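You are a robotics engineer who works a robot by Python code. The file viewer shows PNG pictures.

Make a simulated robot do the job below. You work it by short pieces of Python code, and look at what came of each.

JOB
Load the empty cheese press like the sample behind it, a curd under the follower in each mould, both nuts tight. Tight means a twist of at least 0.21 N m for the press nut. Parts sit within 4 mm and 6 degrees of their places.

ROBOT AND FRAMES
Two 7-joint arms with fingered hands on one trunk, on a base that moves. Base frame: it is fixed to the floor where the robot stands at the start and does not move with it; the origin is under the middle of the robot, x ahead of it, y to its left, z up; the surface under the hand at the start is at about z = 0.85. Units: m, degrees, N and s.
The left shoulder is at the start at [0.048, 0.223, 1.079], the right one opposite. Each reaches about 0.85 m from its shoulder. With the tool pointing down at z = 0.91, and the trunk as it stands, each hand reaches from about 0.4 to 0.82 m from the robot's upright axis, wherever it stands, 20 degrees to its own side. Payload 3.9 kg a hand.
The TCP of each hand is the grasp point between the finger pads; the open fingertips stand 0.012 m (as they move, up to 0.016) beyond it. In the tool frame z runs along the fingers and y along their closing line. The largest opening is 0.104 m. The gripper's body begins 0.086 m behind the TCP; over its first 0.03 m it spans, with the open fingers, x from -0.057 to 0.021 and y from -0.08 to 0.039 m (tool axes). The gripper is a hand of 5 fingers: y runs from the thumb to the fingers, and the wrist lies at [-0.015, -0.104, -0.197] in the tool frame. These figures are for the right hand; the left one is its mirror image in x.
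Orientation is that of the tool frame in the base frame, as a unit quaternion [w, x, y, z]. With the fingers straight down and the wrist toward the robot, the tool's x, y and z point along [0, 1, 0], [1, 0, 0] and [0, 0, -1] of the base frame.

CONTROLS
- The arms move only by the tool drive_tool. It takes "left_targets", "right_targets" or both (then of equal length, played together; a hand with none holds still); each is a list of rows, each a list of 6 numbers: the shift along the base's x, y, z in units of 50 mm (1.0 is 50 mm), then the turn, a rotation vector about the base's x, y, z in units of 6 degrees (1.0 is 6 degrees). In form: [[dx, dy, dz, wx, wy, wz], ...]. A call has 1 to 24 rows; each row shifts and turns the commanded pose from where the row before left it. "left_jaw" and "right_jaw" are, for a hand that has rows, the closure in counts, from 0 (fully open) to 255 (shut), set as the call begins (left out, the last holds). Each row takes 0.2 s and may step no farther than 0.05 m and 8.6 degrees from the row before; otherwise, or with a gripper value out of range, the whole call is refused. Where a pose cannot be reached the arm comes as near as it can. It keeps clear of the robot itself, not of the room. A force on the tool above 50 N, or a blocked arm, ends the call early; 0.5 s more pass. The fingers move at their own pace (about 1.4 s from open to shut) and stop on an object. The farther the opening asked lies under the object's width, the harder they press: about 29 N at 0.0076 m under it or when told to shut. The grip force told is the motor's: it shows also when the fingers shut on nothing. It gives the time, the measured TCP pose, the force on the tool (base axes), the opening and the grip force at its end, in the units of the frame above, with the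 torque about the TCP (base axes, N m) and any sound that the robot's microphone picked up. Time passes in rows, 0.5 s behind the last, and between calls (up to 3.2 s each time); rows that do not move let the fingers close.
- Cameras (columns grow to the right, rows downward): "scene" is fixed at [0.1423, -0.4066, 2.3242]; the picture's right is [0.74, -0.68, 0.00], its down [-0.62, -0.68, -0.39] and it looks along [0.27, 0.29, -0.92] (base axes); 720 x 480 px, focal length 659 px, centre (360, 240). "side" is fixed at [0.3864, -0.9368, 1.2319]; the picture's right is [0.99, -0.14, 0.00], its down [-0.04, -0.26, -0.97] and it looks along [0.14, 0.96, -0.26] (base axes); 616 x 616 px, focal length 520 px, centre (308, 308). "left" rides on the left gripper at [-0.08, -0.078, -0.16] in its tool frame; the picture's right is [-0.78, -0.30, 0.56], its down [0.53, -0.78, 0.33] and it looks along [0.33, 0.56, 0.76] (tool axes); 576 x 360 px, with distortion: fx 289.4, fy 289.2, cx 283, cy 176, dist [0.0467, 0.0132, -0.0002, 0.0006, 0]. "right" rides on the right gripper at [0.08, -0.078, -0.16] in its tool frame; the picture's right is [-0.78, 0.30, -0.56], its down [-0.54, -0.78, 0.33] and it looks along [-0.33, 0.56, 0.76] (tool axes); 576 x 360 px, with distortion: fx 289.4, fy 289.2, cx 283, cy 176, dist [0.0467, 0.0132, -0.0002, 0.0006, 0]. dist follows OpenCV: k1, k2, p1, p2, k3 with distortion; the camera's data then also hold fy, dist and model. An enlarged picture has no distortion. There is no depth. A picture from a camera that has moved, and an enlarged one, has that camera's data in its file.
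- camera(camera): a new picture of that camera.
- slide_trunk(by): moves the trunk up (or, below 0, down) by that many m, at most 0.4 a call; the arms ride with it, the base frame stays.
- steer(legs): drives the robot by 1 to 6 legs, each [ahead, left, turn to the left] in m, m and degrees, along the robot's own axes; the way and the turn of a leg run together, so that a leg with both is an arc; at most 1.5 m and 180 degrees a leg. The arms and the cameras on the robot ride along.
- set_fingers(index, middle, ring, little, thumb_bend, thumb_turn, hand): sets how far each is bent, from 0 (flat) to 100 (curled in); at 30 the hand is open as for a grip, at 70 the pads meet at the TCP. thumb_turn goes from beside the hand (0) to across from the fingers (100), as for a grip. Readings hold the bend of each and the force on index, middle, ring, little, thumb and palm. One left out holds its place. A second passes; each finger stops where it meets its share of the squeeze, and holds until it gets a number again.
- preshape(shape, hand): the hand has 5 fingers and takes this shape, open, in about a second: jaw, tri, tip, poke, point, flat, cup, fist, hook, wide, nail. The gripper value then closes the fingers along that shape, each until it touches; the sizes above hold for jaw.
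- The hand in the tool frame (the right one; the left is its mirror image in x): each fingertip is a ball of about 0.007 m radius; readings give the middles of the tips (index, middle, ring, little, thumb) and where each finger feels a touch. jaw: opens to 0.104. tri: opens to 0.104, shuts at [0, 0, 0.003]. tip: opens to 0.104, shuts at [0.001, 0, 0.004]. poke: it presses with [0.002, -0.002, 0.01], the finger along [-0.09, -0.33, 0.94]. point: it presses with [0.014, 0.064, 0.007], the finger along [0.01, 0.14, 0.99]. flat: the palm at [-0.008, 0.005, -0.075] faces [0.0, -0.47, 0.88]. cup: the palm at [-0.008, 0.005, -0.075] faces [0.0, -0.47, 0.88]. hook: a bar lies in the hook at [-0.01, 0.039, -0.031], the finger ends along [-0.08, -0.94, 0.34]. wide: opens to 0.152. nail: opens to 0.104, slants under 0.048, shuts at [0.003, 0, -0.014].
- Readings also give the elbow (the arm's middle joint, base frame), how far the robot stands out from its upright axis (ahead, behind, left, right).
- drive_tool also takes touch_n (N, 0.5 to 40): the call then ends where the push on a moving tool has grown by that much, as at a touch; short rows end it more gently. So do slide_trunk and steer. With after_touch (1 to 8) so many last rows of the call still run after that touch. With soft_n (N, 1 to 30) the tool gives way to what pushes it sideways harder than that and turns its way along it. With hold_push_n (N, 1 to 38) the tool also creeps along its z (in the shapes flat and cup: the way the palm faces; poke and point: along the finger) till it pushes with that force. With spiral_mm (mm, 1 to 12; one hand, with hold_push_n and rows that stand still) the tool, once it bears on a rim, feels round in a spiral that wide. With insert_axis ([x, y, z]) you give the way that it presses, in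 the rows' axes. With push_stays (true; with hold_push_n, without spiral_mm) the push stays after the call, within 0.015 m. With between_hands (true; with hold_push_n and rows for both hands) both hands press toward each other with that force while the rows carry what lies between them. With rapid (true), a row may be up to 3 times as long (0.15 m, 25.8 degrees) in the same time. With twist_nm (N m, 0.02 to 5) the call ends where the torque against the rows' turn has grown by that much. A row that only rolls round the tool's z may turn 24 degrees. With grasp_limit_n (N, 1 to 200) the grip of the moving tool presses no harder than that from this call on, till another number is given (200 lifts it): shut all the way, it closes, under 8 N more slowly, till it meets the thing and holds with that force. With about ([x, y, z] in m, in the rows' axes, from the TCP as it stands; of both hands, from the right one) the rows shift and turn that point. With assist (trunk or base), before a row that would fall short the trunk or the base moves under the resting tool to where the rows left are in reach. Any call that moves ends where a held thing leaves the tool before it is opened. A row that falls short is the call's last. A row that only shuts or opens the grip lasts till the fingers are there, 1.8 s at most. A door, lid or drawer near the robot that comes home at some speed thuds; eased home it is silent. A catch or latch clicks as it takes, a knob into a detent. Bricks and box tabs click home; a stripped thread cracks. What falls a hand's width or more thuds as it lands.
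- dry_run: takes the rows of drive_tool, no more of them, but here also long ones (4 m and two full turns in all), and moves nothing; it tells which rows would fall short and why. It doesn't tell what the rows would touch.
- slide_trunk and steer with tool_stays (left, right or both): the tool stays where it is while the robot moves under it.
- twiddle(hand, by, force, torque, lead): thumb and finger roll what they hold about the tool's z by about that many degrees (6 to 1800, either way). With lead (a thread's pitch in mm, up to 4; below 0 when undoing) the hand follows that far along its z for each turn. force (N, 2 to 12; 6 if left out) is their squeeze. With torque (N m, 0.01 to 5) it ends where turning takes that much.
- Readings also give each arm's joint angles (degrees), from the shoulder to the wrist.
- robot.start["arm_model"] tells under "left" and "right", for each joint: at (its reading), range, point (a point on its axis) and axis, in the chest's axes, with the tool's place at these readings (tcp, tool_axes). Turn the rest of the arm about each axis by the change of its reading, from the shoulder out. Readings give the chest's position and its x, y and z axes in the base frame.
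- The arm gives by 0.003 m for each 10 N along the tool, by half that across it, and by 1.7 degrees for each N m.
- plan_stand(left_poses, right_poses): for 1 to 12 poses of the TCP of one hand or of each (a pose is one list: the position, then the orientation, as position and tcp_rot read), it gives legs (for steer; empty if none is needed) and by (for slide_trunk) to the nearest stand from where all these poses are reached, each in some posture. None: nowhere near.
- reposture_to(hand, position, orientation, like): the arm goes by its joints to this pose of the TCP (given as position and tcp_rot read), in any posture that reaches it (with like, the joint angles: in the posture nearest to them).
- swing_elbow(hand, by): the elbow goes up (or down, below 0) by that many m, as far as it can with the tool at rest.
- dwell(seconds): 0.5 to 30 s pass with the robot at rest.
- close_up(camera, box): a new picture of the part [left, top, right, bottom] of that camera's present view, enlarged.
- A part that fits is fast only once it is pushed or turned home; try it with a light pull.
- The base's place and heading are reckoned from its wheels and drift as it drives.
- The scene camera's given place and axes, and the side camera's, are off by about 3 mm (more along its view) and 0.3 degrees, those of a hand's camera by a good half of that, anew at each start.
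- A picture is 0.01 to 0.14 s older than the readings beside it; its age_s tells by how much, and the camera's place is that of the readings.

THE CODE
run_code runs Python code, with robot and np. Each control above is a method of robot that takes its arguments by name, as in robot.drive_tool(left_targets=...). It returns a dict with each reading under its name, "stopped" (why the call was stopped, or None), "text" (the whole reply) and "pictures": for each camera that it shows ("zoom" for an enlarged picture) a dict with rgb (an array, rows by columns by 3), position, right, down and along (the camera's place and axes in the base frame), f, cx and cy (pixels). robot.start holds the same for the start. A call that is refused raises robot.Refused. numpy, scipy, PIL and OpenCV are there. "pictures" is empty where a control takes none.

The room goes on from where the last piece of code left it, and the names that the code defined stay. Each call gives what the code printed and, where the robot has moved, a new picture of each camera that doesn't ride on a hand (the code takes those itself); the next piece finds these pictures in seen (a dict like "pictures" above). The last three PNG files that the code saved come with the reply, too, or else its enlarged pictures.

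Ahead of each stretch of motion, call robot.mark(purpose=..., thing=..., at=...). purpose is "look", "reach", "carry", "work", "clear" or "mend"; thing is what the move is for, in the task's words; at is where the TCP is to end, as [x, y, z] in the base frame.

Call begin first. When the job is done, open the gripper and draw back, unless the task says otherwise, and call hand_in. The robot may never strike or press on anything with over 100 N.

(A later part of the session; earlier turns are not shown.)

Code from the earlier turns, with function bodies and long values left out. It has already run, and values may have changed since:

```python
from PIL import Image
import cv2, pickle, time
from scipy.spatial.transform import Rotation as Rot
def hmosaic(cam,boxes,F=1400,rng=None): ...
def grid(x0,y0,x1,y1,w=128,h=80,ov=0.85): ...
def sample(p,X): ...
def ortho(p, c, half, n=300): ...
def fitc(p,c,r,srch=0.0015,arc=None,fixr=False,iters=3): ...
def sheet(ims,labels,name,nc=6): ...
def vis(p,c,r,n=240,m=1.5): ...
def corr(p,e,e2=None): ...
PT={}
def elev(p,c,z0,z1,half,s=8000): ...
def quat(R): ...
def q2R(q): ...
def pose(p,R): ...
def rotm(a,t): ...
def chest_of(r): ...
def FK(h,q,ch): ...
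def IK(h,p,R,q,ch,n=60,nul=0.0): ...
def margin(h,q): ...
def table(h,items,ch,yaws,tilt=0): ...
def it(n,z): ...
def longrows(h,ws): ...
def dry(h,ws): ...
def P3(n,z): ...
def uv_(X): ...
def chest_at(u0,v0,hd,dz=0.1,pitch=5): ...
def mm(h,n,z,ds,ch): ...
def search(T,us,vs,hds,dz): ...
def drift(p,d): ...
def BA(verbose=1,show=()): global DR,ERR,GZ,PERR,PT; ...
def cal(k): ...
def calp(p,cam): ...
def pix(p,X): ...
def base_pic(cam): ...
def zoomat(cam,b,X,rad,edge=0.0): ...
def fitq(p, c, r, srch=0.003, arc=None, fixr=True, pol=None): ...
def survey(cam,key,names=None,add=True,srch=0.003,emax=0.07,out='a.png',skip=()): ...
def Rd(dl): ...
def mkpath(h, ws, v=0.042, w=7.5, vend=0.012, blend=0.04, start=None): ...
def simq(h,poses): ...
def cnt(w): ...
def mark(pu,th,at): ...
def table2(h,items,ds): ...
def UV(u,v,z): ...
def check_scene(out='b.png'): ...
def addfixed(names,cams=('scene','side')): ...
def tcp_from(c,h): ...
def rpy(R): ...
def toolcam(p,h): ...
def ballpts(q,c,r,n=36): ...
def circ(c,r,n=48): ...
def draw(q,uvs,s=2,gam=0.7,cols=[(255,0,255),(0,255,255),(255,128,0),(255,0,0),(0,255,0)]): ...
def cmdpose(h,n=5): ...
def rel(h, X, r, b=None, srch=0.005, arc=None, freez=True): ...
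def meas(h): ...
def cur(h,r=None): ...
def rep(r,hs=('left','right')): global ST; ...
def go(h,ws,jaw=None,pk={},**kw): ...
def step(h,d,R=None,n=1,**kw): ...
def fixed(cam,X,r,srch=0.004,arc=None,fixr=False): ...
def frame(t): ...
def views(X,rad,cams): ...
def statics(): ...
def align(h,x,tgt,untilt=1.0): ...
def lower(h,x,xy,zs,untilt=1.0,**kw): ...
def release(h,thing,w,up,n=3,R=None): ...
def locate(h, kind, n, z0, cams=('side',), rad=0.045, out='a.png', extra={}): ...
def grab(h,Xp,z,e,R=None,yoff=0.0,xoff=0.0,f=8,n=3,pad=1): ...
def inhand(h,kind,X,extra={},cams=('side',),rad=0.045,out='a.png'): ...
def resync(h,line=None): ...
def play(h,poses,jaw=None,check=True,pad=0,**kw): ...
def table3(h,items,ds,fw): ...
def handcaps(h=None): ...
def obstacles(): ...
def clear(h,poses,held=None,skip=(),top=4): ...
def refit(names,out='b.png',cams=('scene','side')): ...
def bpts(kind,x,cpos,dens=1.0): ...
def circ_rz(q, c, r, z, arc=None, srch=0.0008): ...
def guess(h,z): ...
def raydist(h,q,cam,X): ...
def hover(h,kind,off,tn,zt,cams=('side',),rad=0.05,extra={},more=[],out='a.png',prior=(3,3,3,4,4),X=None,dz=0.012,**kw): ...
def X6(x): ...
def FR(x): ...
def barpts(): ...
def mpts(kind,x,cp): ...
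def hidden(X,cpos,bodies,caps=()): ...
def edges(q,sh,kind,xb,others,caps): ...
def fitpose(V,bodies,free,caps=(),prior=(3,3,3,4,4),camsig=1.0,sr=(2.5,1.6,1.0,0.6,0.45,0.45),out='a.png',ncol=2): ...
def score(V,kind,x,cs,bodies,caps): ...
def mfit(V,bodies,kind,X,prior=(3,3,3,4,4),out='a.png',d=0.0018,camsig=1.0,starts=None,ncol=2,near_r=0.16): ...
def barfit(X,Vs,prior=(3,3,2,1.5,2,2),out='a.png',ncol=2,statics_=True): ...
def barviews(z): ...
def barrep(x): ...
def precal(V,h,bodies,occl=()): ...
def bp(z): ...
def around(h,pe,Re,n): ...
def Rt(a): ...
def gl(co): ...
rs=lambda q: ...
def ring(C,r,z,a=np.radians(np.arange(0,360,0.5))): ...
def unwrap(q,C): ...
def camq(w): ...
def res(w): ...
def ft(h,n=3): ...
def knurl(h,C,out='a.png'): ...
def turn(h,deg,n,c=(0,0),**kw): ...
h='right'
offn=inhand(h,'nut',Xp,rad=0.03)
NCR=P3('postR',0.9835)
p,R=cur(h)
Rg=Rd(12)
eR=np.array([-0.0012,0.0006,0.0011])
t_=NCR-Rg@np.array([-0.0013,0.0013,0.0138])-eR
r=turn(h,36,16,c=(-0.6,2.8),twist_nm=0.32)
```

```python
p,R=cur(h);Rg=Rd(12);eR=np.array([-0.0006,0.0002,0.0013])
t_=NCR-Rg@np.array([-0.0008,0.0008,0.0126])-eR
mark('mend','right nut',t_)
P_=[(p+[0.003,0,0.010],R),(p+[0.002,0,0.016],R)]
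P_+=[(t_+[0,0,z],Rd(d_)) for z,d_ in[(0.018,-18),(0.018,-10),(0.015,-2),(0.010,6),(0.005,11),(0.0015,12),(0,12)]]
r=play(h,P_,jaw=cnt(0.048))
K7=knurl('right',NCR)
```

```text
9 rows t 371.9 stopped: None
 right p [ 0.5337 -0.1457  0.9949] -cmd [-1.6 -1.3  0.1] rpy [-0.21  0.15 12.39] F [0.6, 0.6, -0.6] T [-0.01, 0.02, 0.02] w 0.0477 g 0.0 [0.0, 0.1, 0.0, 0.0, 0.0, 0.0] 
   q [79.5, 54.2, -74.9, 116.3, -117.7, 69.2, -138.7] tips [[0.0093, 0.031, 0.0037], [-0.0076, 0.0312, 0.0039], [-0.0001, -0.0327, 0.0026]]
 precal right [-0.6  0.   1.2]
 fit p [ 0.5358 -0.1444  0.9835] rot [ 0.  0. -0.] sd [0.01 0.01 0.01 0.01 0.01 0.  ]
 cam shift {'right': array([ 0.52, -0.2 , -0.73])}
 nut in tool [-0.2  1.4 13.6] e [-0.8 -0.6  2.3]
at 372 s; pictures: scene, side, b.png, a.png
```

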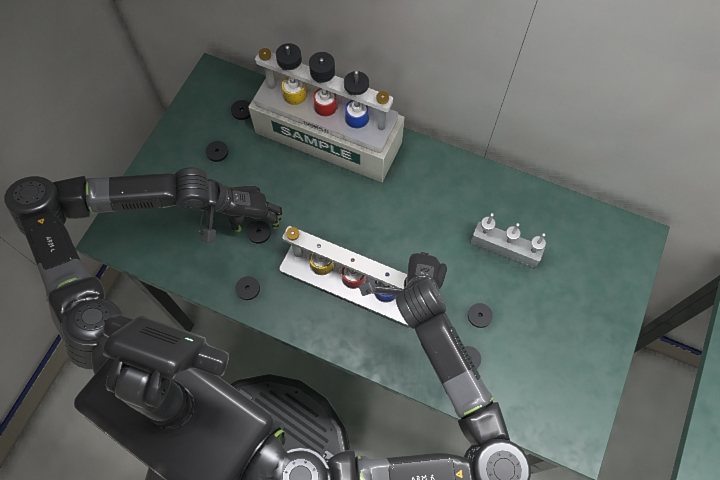

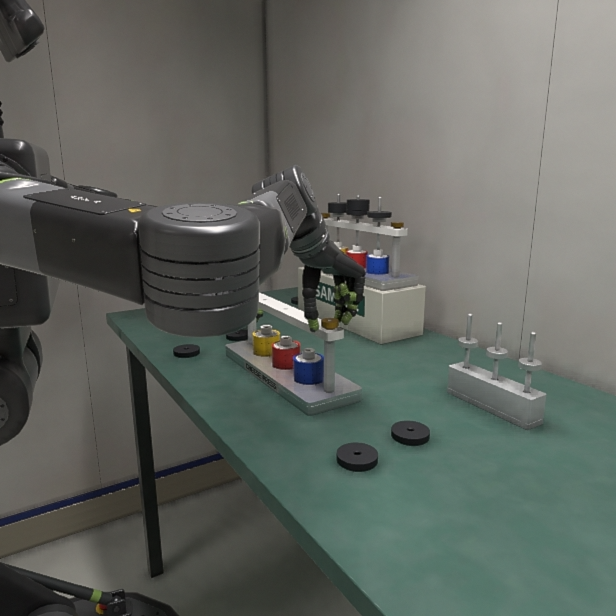

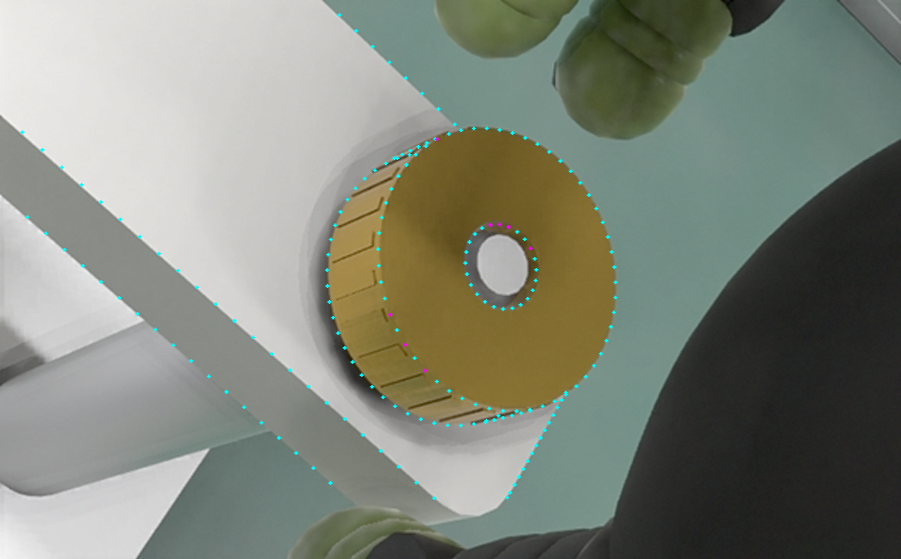

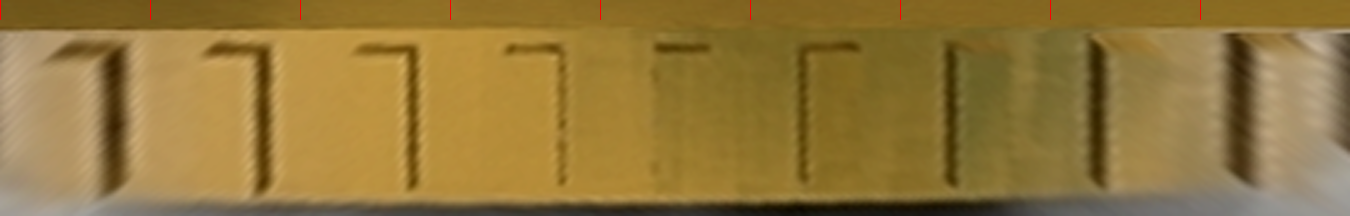

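```python
p,R=cur(h)
r=step(h,R@np.array([0.0006,0.0004,0.0016]))
r=play(h,[],jaw=255,grasp_limit_n=200,pad=1);print(r.get('right_touch'))
K8=knurl('right',NCR)
q=views(NCR+[0,0,0.012],0.02,['side'])[0];Image.fromarray(cv2.resize(q['rgb'][158:458,158:458],None,fx=3,fy=3,interpolation=cv2.INTER_CUBIC)).save('c.png')
```

```text
1 rows t 372.5 stopped: None
 right p [ 0.5355 -0.1437  0.993 ] -cmd [ 0.2 -0.  -0.2] rpy [-0.1   0.2  12.23] F [0.3, 0.1, -0.2] T [-0.01, 0.01, 0.0] w 0.0477 g 0.1 [0.1, 0.0, 0.1, 0.0, 0.1, 0.0] 
   q [79.2, 53.9, -75.1, 116.3, -118.1, 69.1, -138.4] tips [[0.0093, 0.031, 0.0037], [-0.0076, 0.0312, 0.0039], [-0.0001, -0.0327, 0.0026]]
1 rows t 374.5 stopped: None
 right p [ 0.5369 -0.1445  0.9938] -cmd [ 1.6 -0.8  0.6] rpy [-0.15 -0.21 11.88] F [1.7, -0.8, 0.5] T [0.13, -0.18, -0.2] w 0.0191 g 29.0 [16.4, 11.5, 0.0, 0.0, 27.1, 0.0] 
   q [79.1, 54.1, -75.0, 116.5, -118.6, 68.9, -138.0] tips [[0.0095, 0.0208, 0.0052], [-0.0103, 0.0153, 0.0035], [0.0003, -0.0164, 0.0033]]
[[0.0139, 0.0211, 0.0119], [-0.0077, 0.0121, 0.0026], None, None, [0.0014, -0.0134, 0.0028]]
 precal right [-0.6  0.  -1.2]
 fit p [ 0.5358 -0.1444  0.9835] rot [ 0.  0. -0.] sd [0.01 0.01 0.01 0.01 0.01 0.  ]
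 cam shift {'right': array([-0.45,  0.31,  0.53])}
 nut in tool [-0.3  0.4 10.9] e [ 0.  -0.7  1.2]
at 374 s; pictures: scene, side, b.png, a.png, c.png
```

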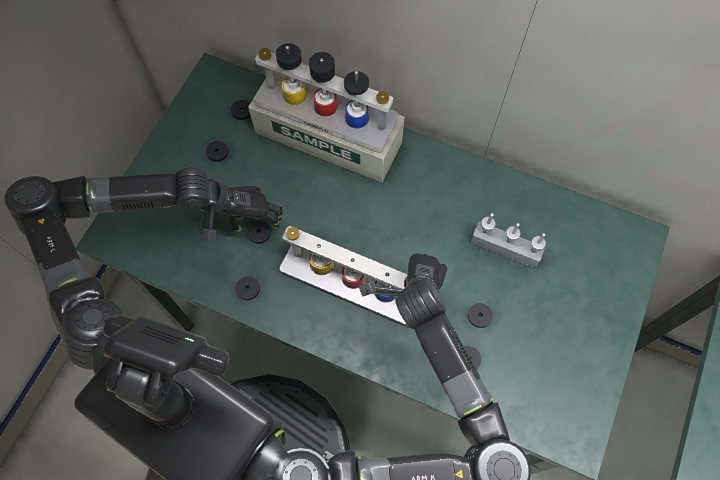

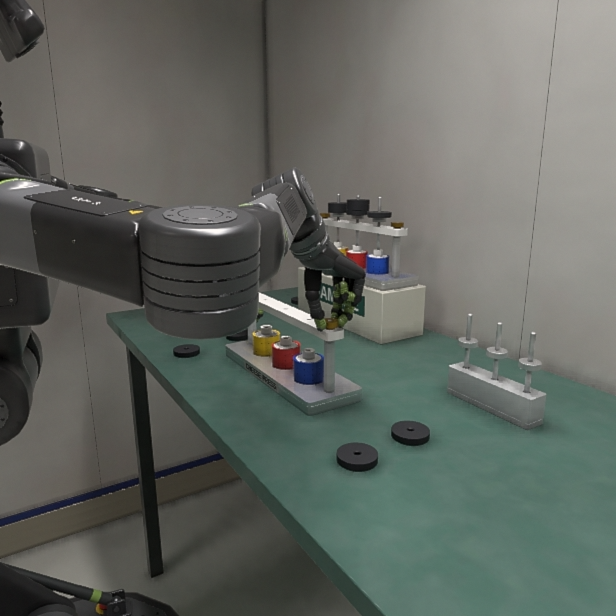

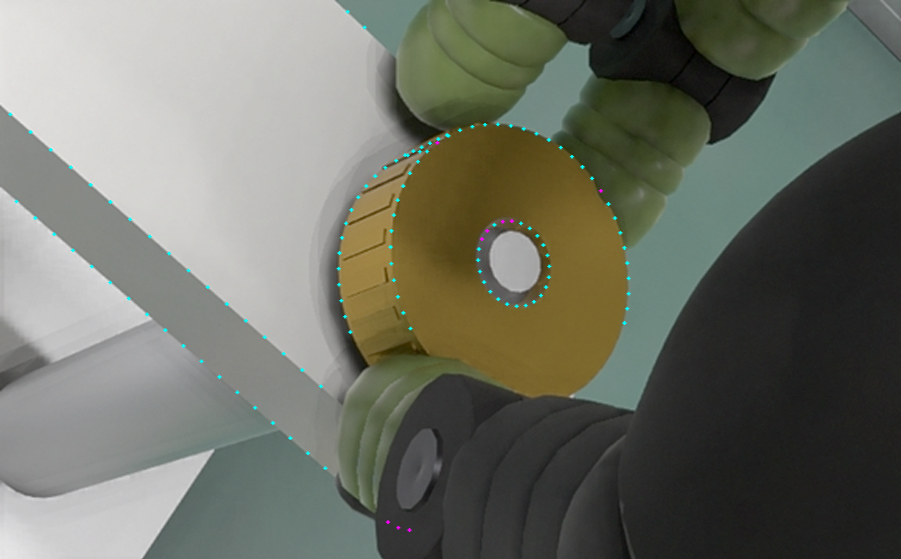

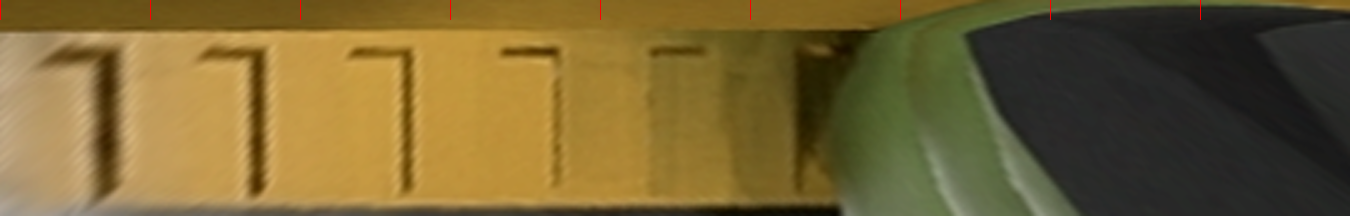

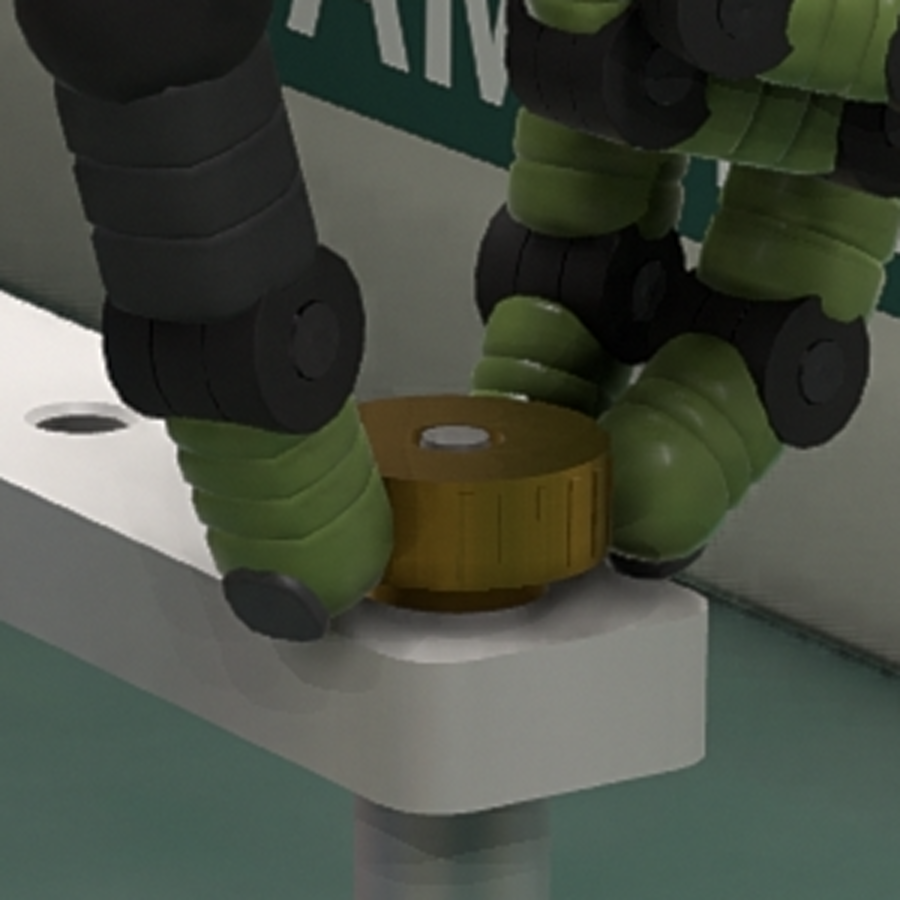

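```python
r=step(h,[0,0,0.002],jaw=cnt(0.036),pad=1)
K8=knurl('right',NCR)
```

```text
2 rows t 375.4 stopped: None
 right p [ 0.5352 -0.1441  0.9959] -cmd [-0.1 -0.4  0.7] rpy [-0.    0.26 12.23] F [-0.8, 1.0, -0.3] T [0.01, -0.02, 0.03] w 0.0331 g 0.1 [0.1, 0.0, 0.0, 0.1, 0.0, 0.1] 
   q [79.5, 54.0, -74.9, 116.3, -117.8, 69.3, -138.5] tips [[0.0095, 0.0276, 0.0048], [-0.0109, 0.0229, 0.0033], [-0.0003, -0.0254, 0.003]]
 precal right [ 1.2 -0.6 -0.6]
 fit p [ 0.5358 -0.1444  0.9835] rot [ 0.  0. -0.] sd [0.01 0.01 0.01 0.01 0.01 0.  ]
 cam shift {'right': array([-0.68,  0.32,  1.19])}
 nut in tool [-1.3  1.  13. ] e [-1.  -0.2  1.3]
at 375 s; pictures: scene, side, b.png, a.png
```

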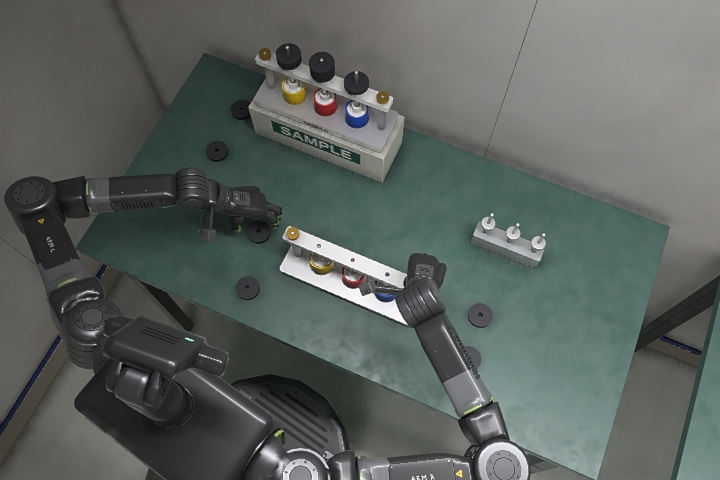

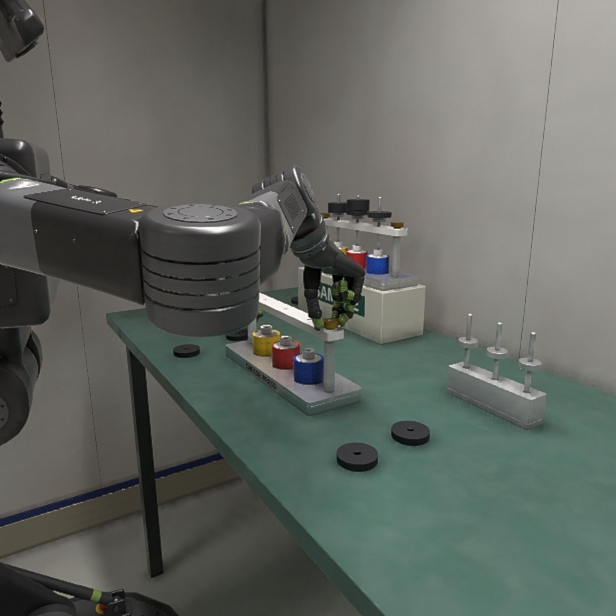

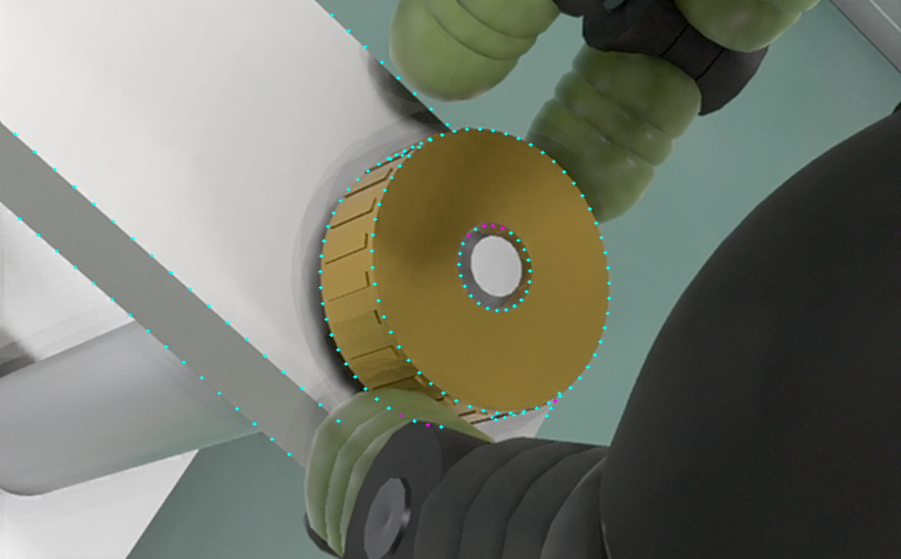

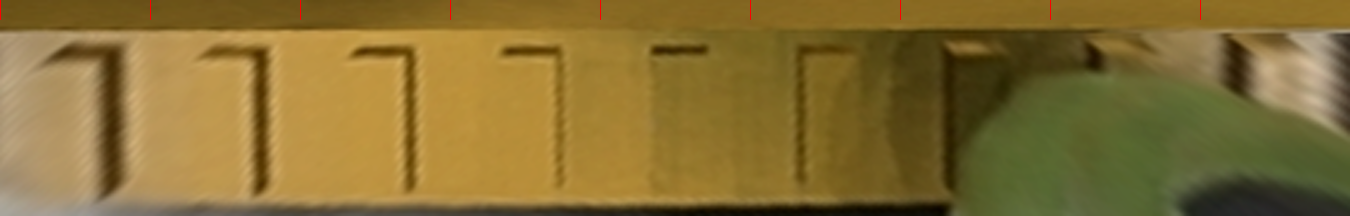

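```python
mark('work','right nut',cur(h)[0])
r=play(h,[],jaw=255,grasp_limit_n=200,pad=1);T_=r.get('right_touch');print(T_)
if all(T_[i] is not None and T_[i][2]<0.008 for i in(0,1,4)):
    r=turn(h,22,10,c=(-1.3,2.0),twist_nm=0.27);print(r.get('right_touch'))
K9=knurl('right',NCR)
```

```text
1 rows t 377.0 stopped: None
 right p [ 0.5355 -0.1443  0.9956] -cmd [ 0.2 -0.6  0.4] rpy [-0.    0.26 12.23] F [0.3, -0.2, -0.5] T [0.05, -0.02, 0.07] w 0.02 g 25.5 [9.5, 11.1, 0.1, 0.0, 19.2, 0.0] 
   q [79.5, 54.0, -74.9, 116.3, -117.8, 69.3, -138.6] tips [[0.0081, 0.0159, 0.004], [-0.0096, 0.0168, 0.0044], [0.0001, -0.0169, 0.0028]]
[[0.0055, 0.0134, 0.0038], [-0.0069, 0.0138, 0.0034], None, None, [-0.0002, -0.0124, 0.0033]]
10 rows t 380.7 stopped: None
 right p [ 0.5401 -0.139   0.9981] -cmd [4.7 3.8 2.9] rpy [ 0.03 -0.41 -9.64] F [11.6, 9.7, 0.6] T [0.09, -0.06, 0.12] w 0.0064 g 28.9 [0.1, 14.6, 0.0, 0.1, 28.7, 0.0] 
   q [80.1, 48.7, -75.6, 118.6, -128.6, 83.8, -112.5] tips [[0.0102, 0.0088, 0.0023], [-0.013, 0.0108, 0.0038], [0.0135, 0.0056, -0.004]]
[None, [-0.0104, 0.0085, 0.0045], None, None, [0.0082, 0.0043, 0.0019]]
 precal right [0.  1.8 1.2]
 fit p [ 0.5358 -0.1444  0.9835] rot [-0.  0. -0.] sd [0.01 0.01 0.01 0.01 0.01 0.  ]
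 cam shift {'right': array([-0.03, -0.04, -0.21])}
 nut in tool [-4.6 -4.5 15.4] e [3.5 3.9 3.7]
at 381 s; pictures: scene, side, b.png, a.png
```

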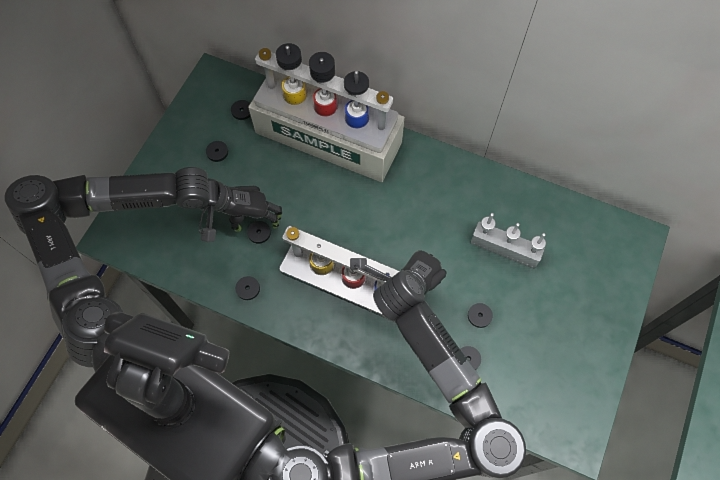

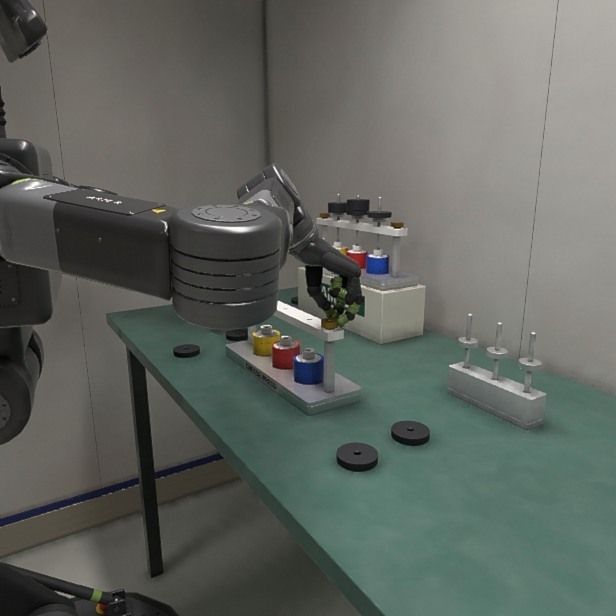

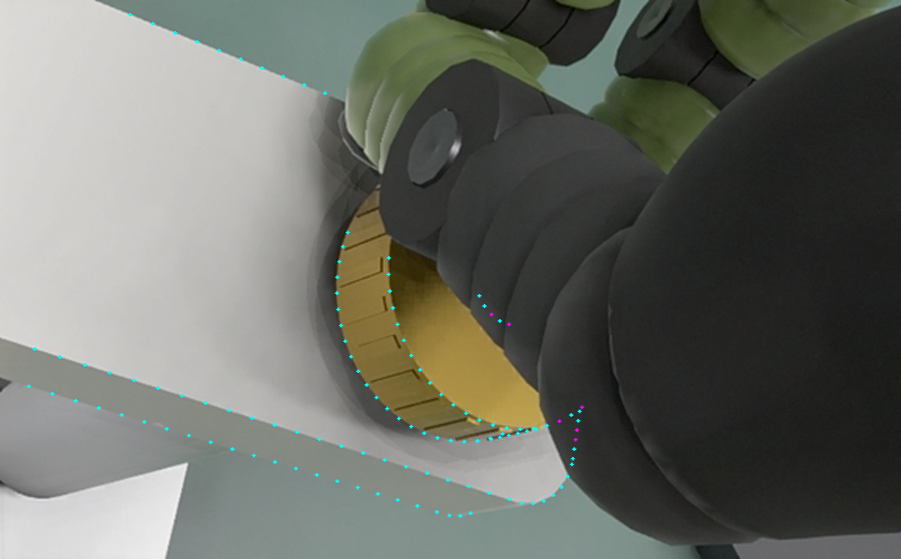

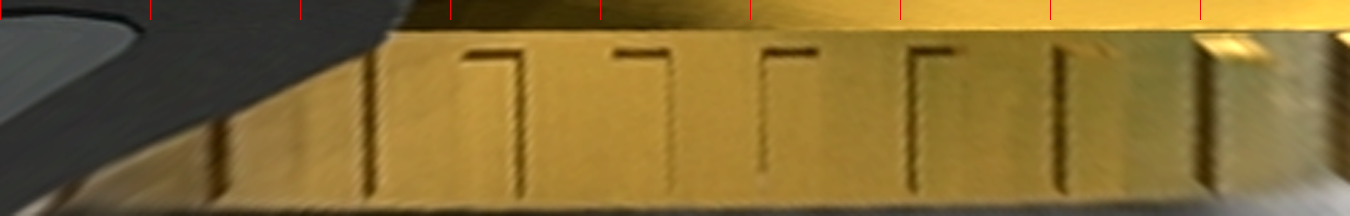

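```python
p,R=cur(h);Rg=Rd(-2);eR=np.array([-0.0009,0.0,0.0013])
t_=NCR-Rg@np.array([0.0008,0.0008,0.0129])-eR
mark('mend','right nut',t_)
P_=[(p+[0.002,0.002,0.010],R),(t_+[0,0,0.015],Rd(-6)),(t_+[0,0,0.015],Rg),(t_+[0,0,0.008],Rg),(t_+[0,0,0.002],Rg),(t_,Rg),(t_,Rg)]
r=play(h,P_,jaw=cnt(0.044))
K9=knurl('right',NCR)
```

```text
7 rows t 382.3 stopped: None
 right p [ 0.5368 -0.1455  0.9953] -cmd [ 0.5 -0.1  0.2] rpy [-0.06  0.09 -1.85] F [-0.5, 0.3, -0.6] T [0.02, 0.0, 0.02] w 0.0434 g 0.0 [0.1, 0.1, 0.1, 0.0, 0.0, 0.0] 
   q [79.4, 51.3, -75.1, 118.3, -125.4, 78.2, -121.7] tips [[0.0093, 0.0294, 0.004], [-0.009, 0.0295, 0.0041], [0.0002, -0.0295, 0.0027]]
 precal right [ 0.  -0.6  1.2]
 fit p [ 0.5358 -0.1444  0.9835] rot [0. 0. 0.] sd [0.01 0.01 0.01 0.01 0.01 0.  ]
 cam shift {'right': array([-0.53,  0.25,  0.72])}
 nut in tool [ 1.   0.4 13.5] e [-0.4 -0.   1.8]
at 382 s; pictures: scene, side, b.png, a.png
```

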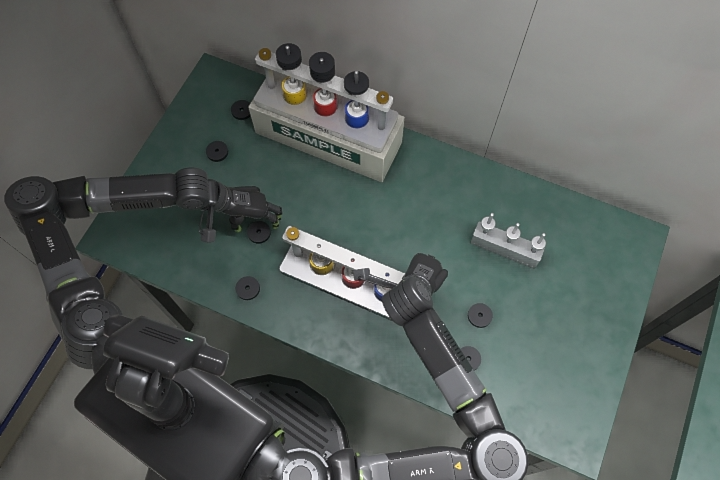

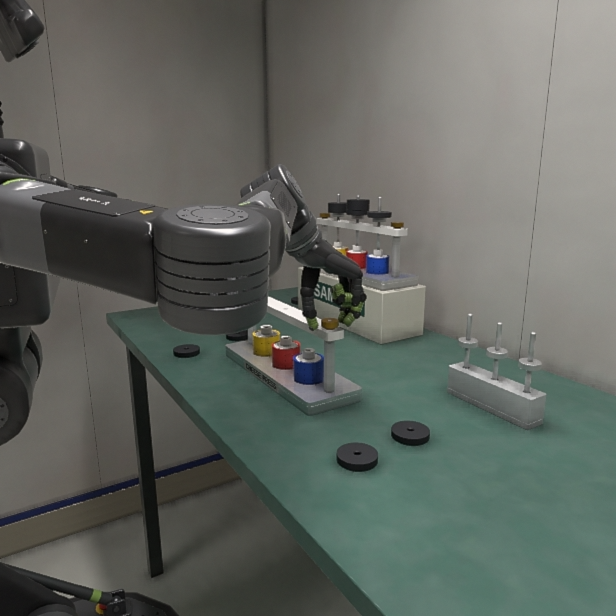

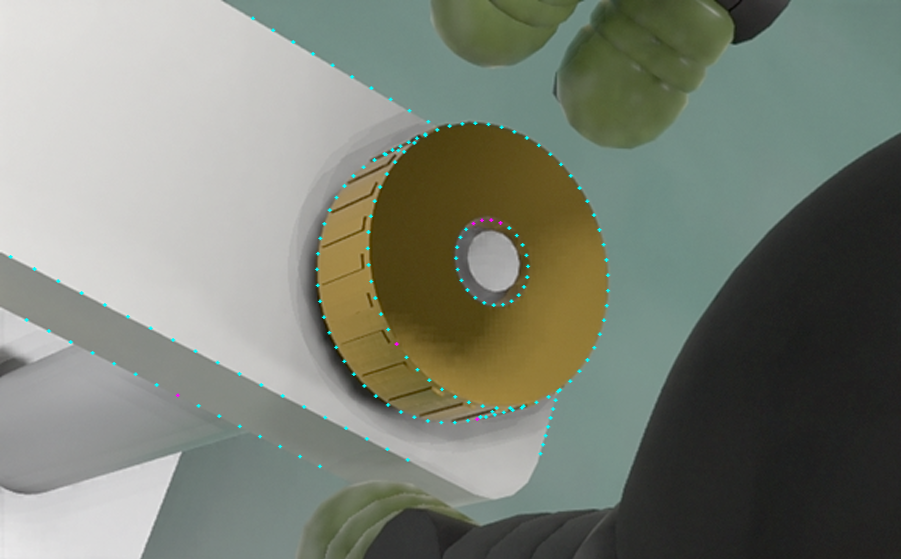

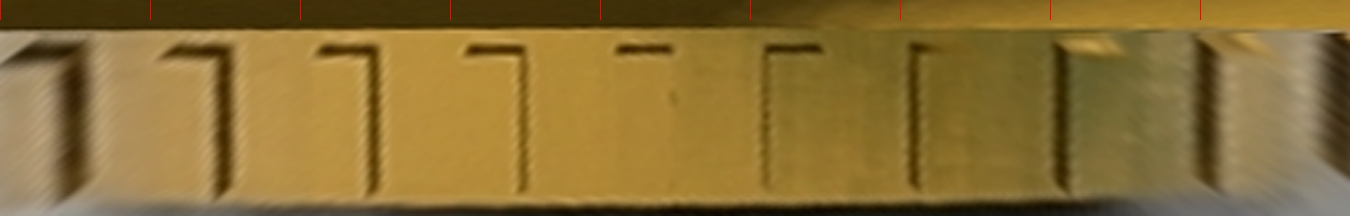

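```python
def nstate(r,h='right'):
    p,R=cur(h);F=R.T@np.array(r[h+'_contact_force']);T_=r.get(h+'_touch')
    print(' >> Ftool',F.round(1),'Tz',r[h+'_ft_torque'][2],'touch',[None if T_ is None or T_[i] is None else np.round(np.array(T_[i])*1000,1).tolist() for i in(0,1,4)])
mark('work','right nut',cur(h)[0])
r=play(h,[],jaw=255,grasp_limit_n=200,pad=1);nstate(r);T_=r.get('right_touch')
if all(T_[i] is not None and T_[i][2]<0.008 for i in(0,1,4)):
    r=turn(h,7,3,c=(1,-5),twist_nm=0.27);nstate(r)
K10=knurl('right',NCR)
```

```text
1 rows t 384.1 stopped: None
 right p [ 0.5383 -0.1472  0.9943] -cmd [ 2.  -1.8 -0.8] rpy [-0.16  0.03 -2.01] F [1.1, -1.4, -0.7] T [0.03, -0.01, -0.09] w 0.0164 g 28.3 [16.1, 14.7, 0.0, 0.1, 25.7, 0.1] 
   q [79.4, 51.4, -75.1, 118.3, -125.5, 78.2, -121.6] tips [[0.0104, 0.0172, 0.004], [-0.008, 0.0141, 0.0023], [0.0003, -0.0167, 0.003]]
 >> Ftool [-1.7  0.5  0.7] Tz -0.09 touch [[9.1, 12.3, 4.1], [-4.4, 12.2, 3.1], [2.2, -13.3, 3.3]]
3 rows t 385.2 stopped: None
 right p [ 0.538  -0.1467  0.9943] -cmd [ 1.6 -0.7 -0.8] rpy [-0.09 -0.07 -8.82] F [1.1, -4.5, -0.2] T [0.01, -0.01, 0.01] w 0.015 g 29.1 [15.9, 12.6, 0.1, 0.0, 26.8, 0.0] 
   q [79.5, 49.7, -75.4, 118.7, -128.1, 83.0, -114.2] tips [[0.0097, 0.0156, 0.0055], [-0.008, 0.0141, 0.0023], [-0.0029, -0.0175, 0.003]]
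 >> Ftool [-4.6 -0.1  0.2] Tz 0.01 touch [[9.0, 12.3, 5.0], [-5.5, 10.8, 3.2], [-1.6, -13.0, 3.4]]
 precal right [0.  0.6 0. ]
 fit p [ 0.5358 -0.1444  0.9835] rot [ 0.  0. -0.] sd [0.01 0.01 0.01 0.01 0.01 0.  ]
 cam shift {'right': array([-0.32,  0.19,  0.57])}
 nut in tool [ 2.1 -0.1 12.8] e [ 0.1 -0.4  1.2]
at 385 s; pictures: scene, side, b.png, a.png
```

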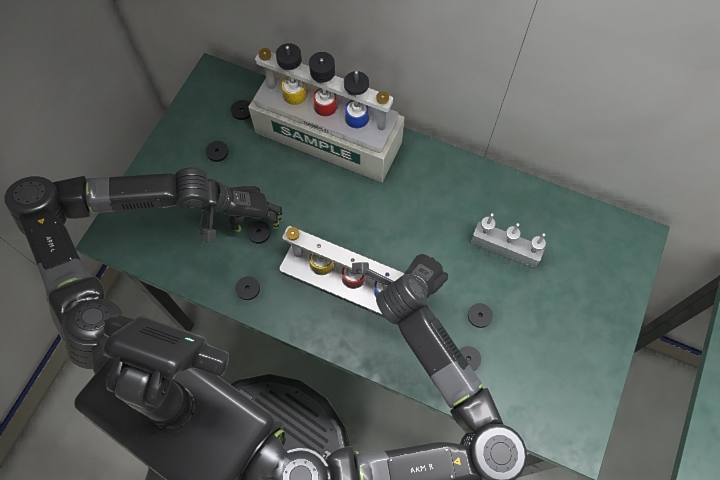

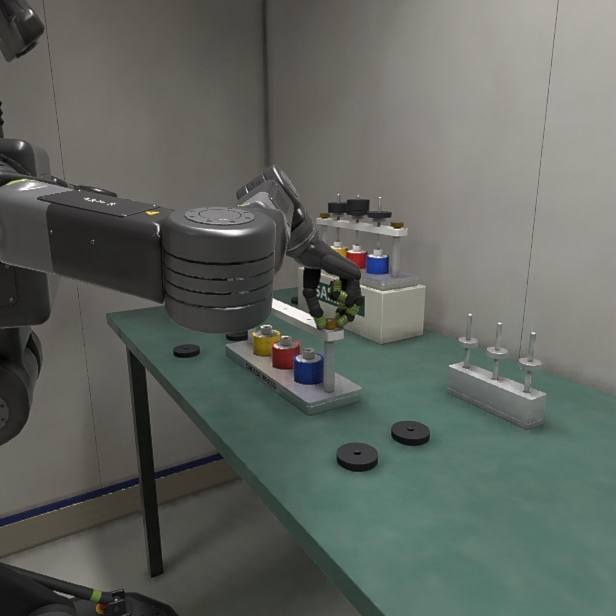

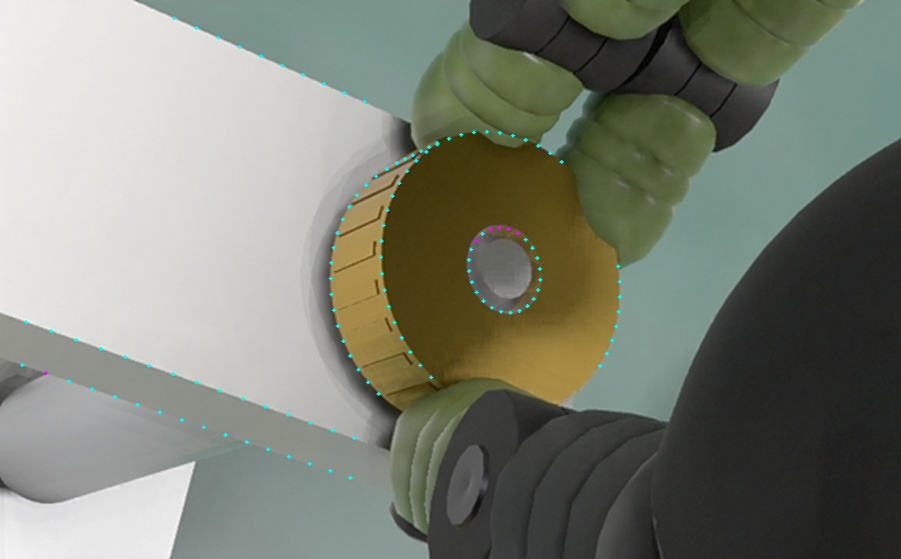

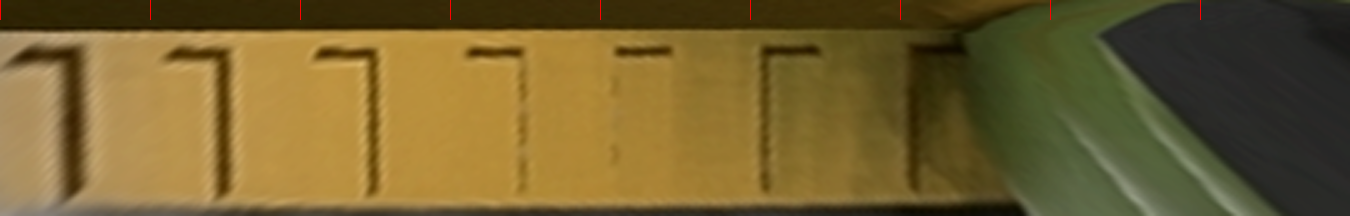

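```python
def turn2(h,deg,n,c,sx,**kw):
    p,R=cur(h);C=p+R@np.array([c[0],c[1],0])*1e-3;out=[]
    for i in range(n):
        a=(i+1)/n;D=Rot.from_euler('z',-deg*a,degrees=True).as_matrix();out.append((C+D@(p-C)+(D@R)[:,0]*sx*1e-3*min(1,1.5*a),D@R))
    return play(h,out,**kw)
r=turn2(h,8,4,(2,0),2.0,twist_nm=0.27);nstate(r)
K10=knurl('right',NCR)
```

```text
4 rows t 386.5 stopped: None
 right p [ 0.5367 -0.1467  0.9944] -cmd [ 0.8 -2.6 -0.7] rpy [ -0.32   0.02 -16.72] F [1.7, -4.6, 0.4] T [0.01, -0.08, 0.2] w 0.0146 g 29.0 [25.0, 13.3, 0.0, 0.0, 31.0, 0.0] 
   q [79.9, 46.9, -75.9, 118.6, -130.3, 89.5, -105.8] tips [[0.0088, 0.0164, 0.0043], [-0.0102, 0.013, 0.003], [-0.0036, -0.0162, 0.0016]]
 >> Ftool [-4.8  1.2 -0.4] Tz 0.2 touch [[7.0, 12.4, 4.5], [-7.2, 9.9, 2.7], [-1.7, -12.4, 2.0]]
 precal right [0.6 0.6 0.6]
 fit p [ 0.5358 -0.1444  0.9835] rot [0. 0. 0.] sd [0.01 0.01 0.01 0.01 0.01 0.  ]
 cam shift {'right': array([-0.25,  0.02,  0.6 ])}
 nut in tool [ 2.7  0.3 12.7] e [ 0.1 -2.9  1.1]
at 387 s; pictures: scene, side, b.png, a.png
```

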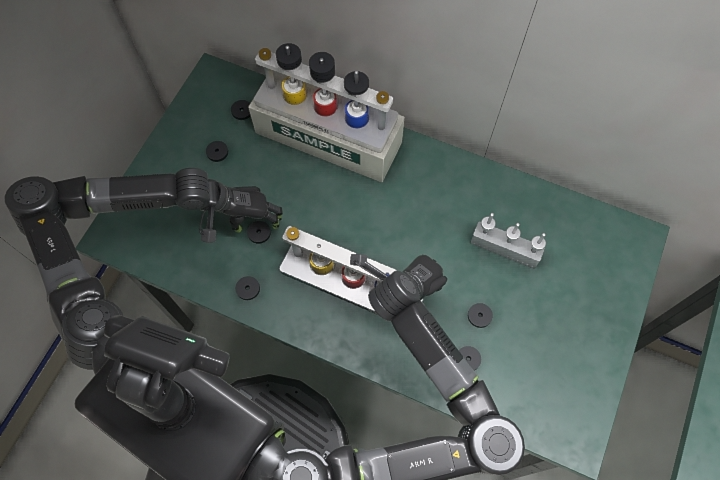

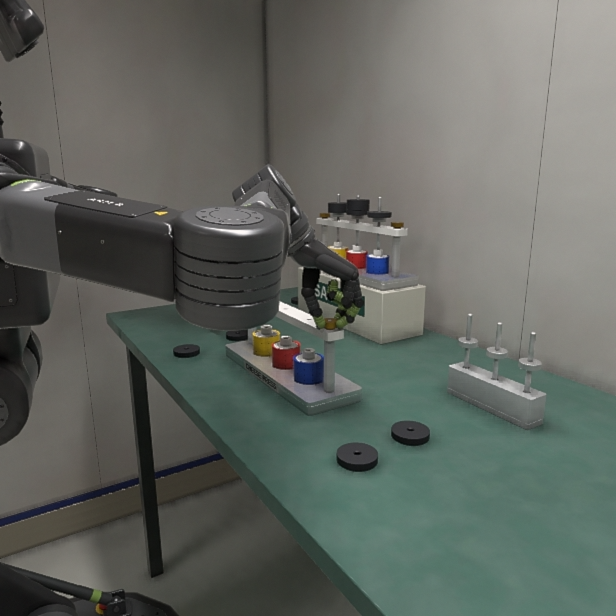

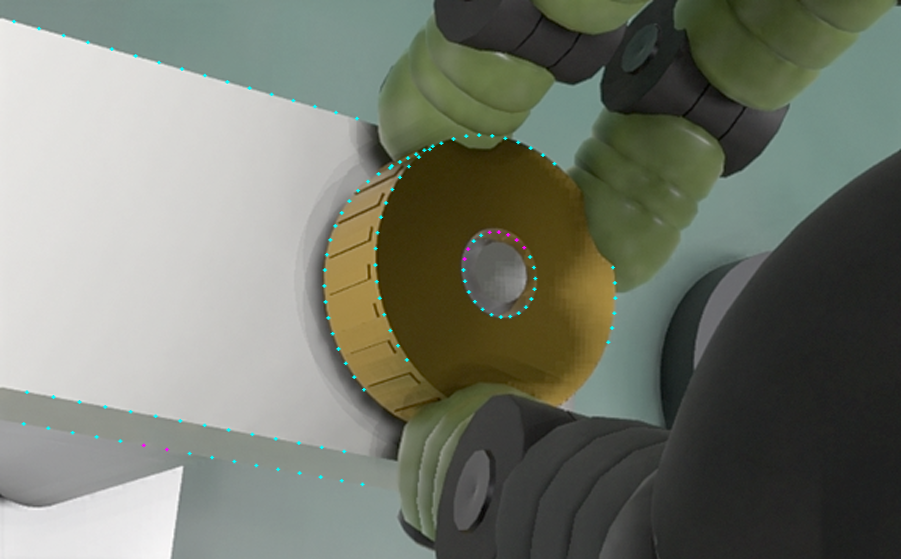

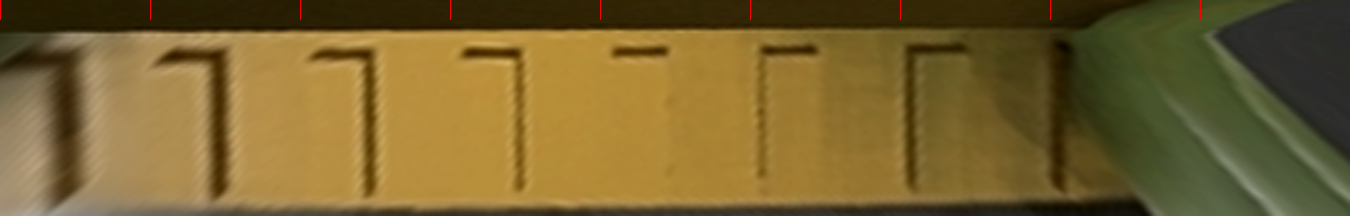

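```python
r=turn2(h,4,2,(2,0),1.3,twist_nm=0.13);nstate(r)
K11=knurl('right',NCR)
```

```text
2 rows t 387.3 stopped: None
 right p [ 0.5377 -0.1519  0.9944] -cmd [ 2.  -9.1 -0.7] rpy [ -0.4    0.09 -21.02] F [0.2, -16.3, 1.0] T [-0.02, -0.09, -0.12] w 0.0137 g 29.0 [22.9, 4.6, 0.0, 0.0, 26.5, 0.0] 
   q [79.9, 46.1, -76.0, 118.5, -131.2, 92.6, -101.9] tips [[0.0094, 0.0177, 0.0048], [-0.01, 0.0073, -0.0006], [0.0, -0.0161, 0.0012]]
 >> Ftool [-16.3  -0.5  -1. ] Tz -0.12 touch [[8.9, 13.7, 5.2], [-5.5, 4.1, -0.1], [1.8, -11.4, 1.8]]
 precal right [ 0.6 -1.2 -1.8]
 fit p [ 0.5358 -0.1444  0.9835] rot [ 0. -0. -0.] sd [0.01 0.01 0.01 0.01 0.01 0.  ]
 cam shift {'right': array([-0.75,  0.72,  1.72])}
 nut in tool [ 7.7  0.  12.1] e [ 0.5 -9.2  0.6]
at 387 s; pictures: scene, side, b.png, a.png
```

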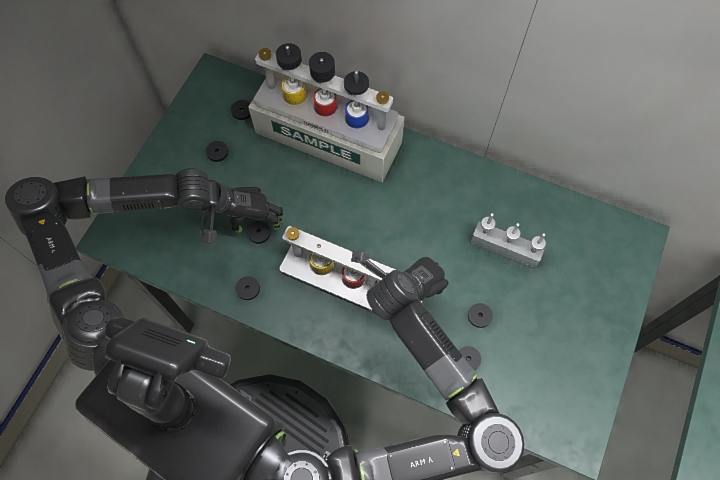

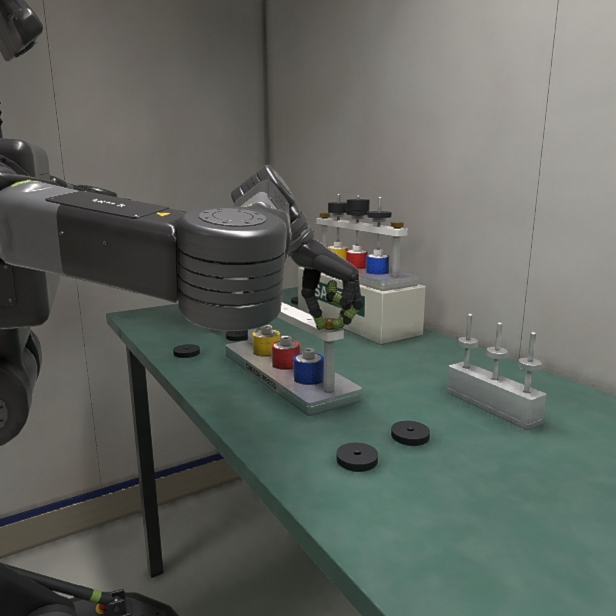

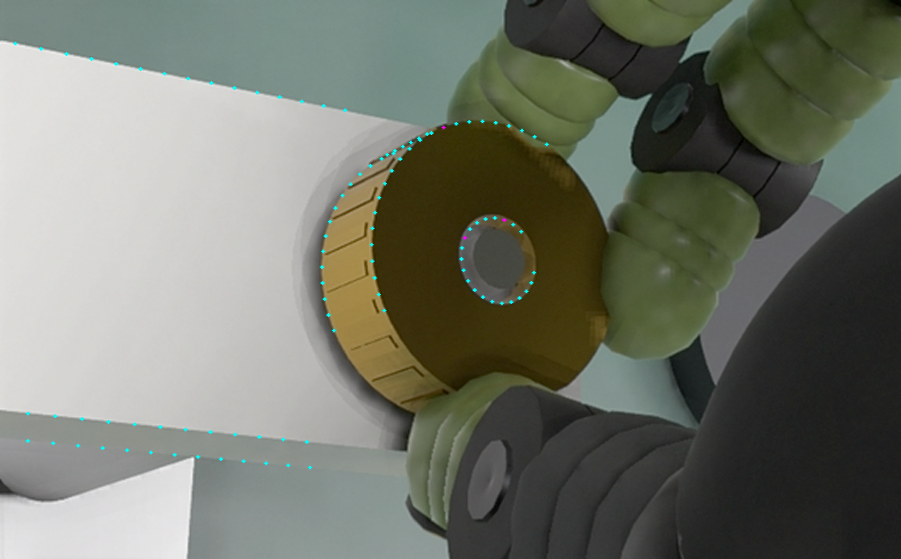

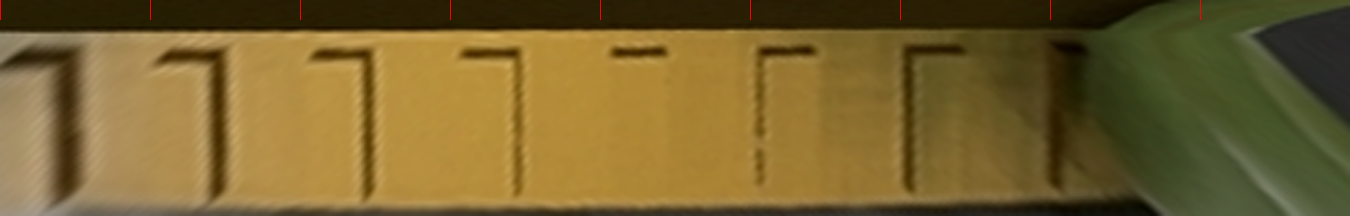

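```python
p,R=cur(h);Rg=Rd(0);eR=np.array([-0.0005,-0.0001,0.0013])
t_=NCR-Rg@np.array([0.0001,0.0008,0.0130])-eR
mark('mend','right nut',t_)
P_=[(p+[0,-0.002,0.002],R),(p+[0,-0.002,0.003],R),(t_+[0,0,0.003],Rd(-14)),(t_+[0,0,0.003],Rd(-6)),(t_+[0,0,0.001],Rg),(t_,Rg),(t_,Rg)]
r=play(h,P_,jaw=cnt(0.042))
K12=knurl('right',NCR)
```

```text
7 rows t 389.2 stopped: None
 right p [ 0.5367 -0.1426  0.9952] -cmd [ 1.1  2.1 -0. ] rpy [-0.06  0.1  -0.1 ] F [0.0, 0.5, 0.8] T [0.03, 0.0, -0.01] w 0.0426 g 0.1 [0.0, 0.0, 0.0, 0.0, 0.0, 0.1] 
   q [79.3, 51.5, -74.9, 118.1, -124.6, 77.3, -123.5] tips [[0.009, 0.0281, 0.0036], [-0.0083, 0.029, 0.0037], [-0.0001, -0.0291, 0.0032]]
 precal right [-1.8  1.2  1.2]
 fit p [ 0.5358 -0.1444  0.9835] rot [-0.  0.  0.] sd [0.01 0.01 0.01 0.01 0.01 0.  ]
 cam shift {'right': array([ 0.8 , -0.3 , -1.26])}
 nut in tool [-0.6  0.5 13.1] e [-0.5  0.7  1.4]
at 389 s; pictures: scene, side, b.png, a.png
```

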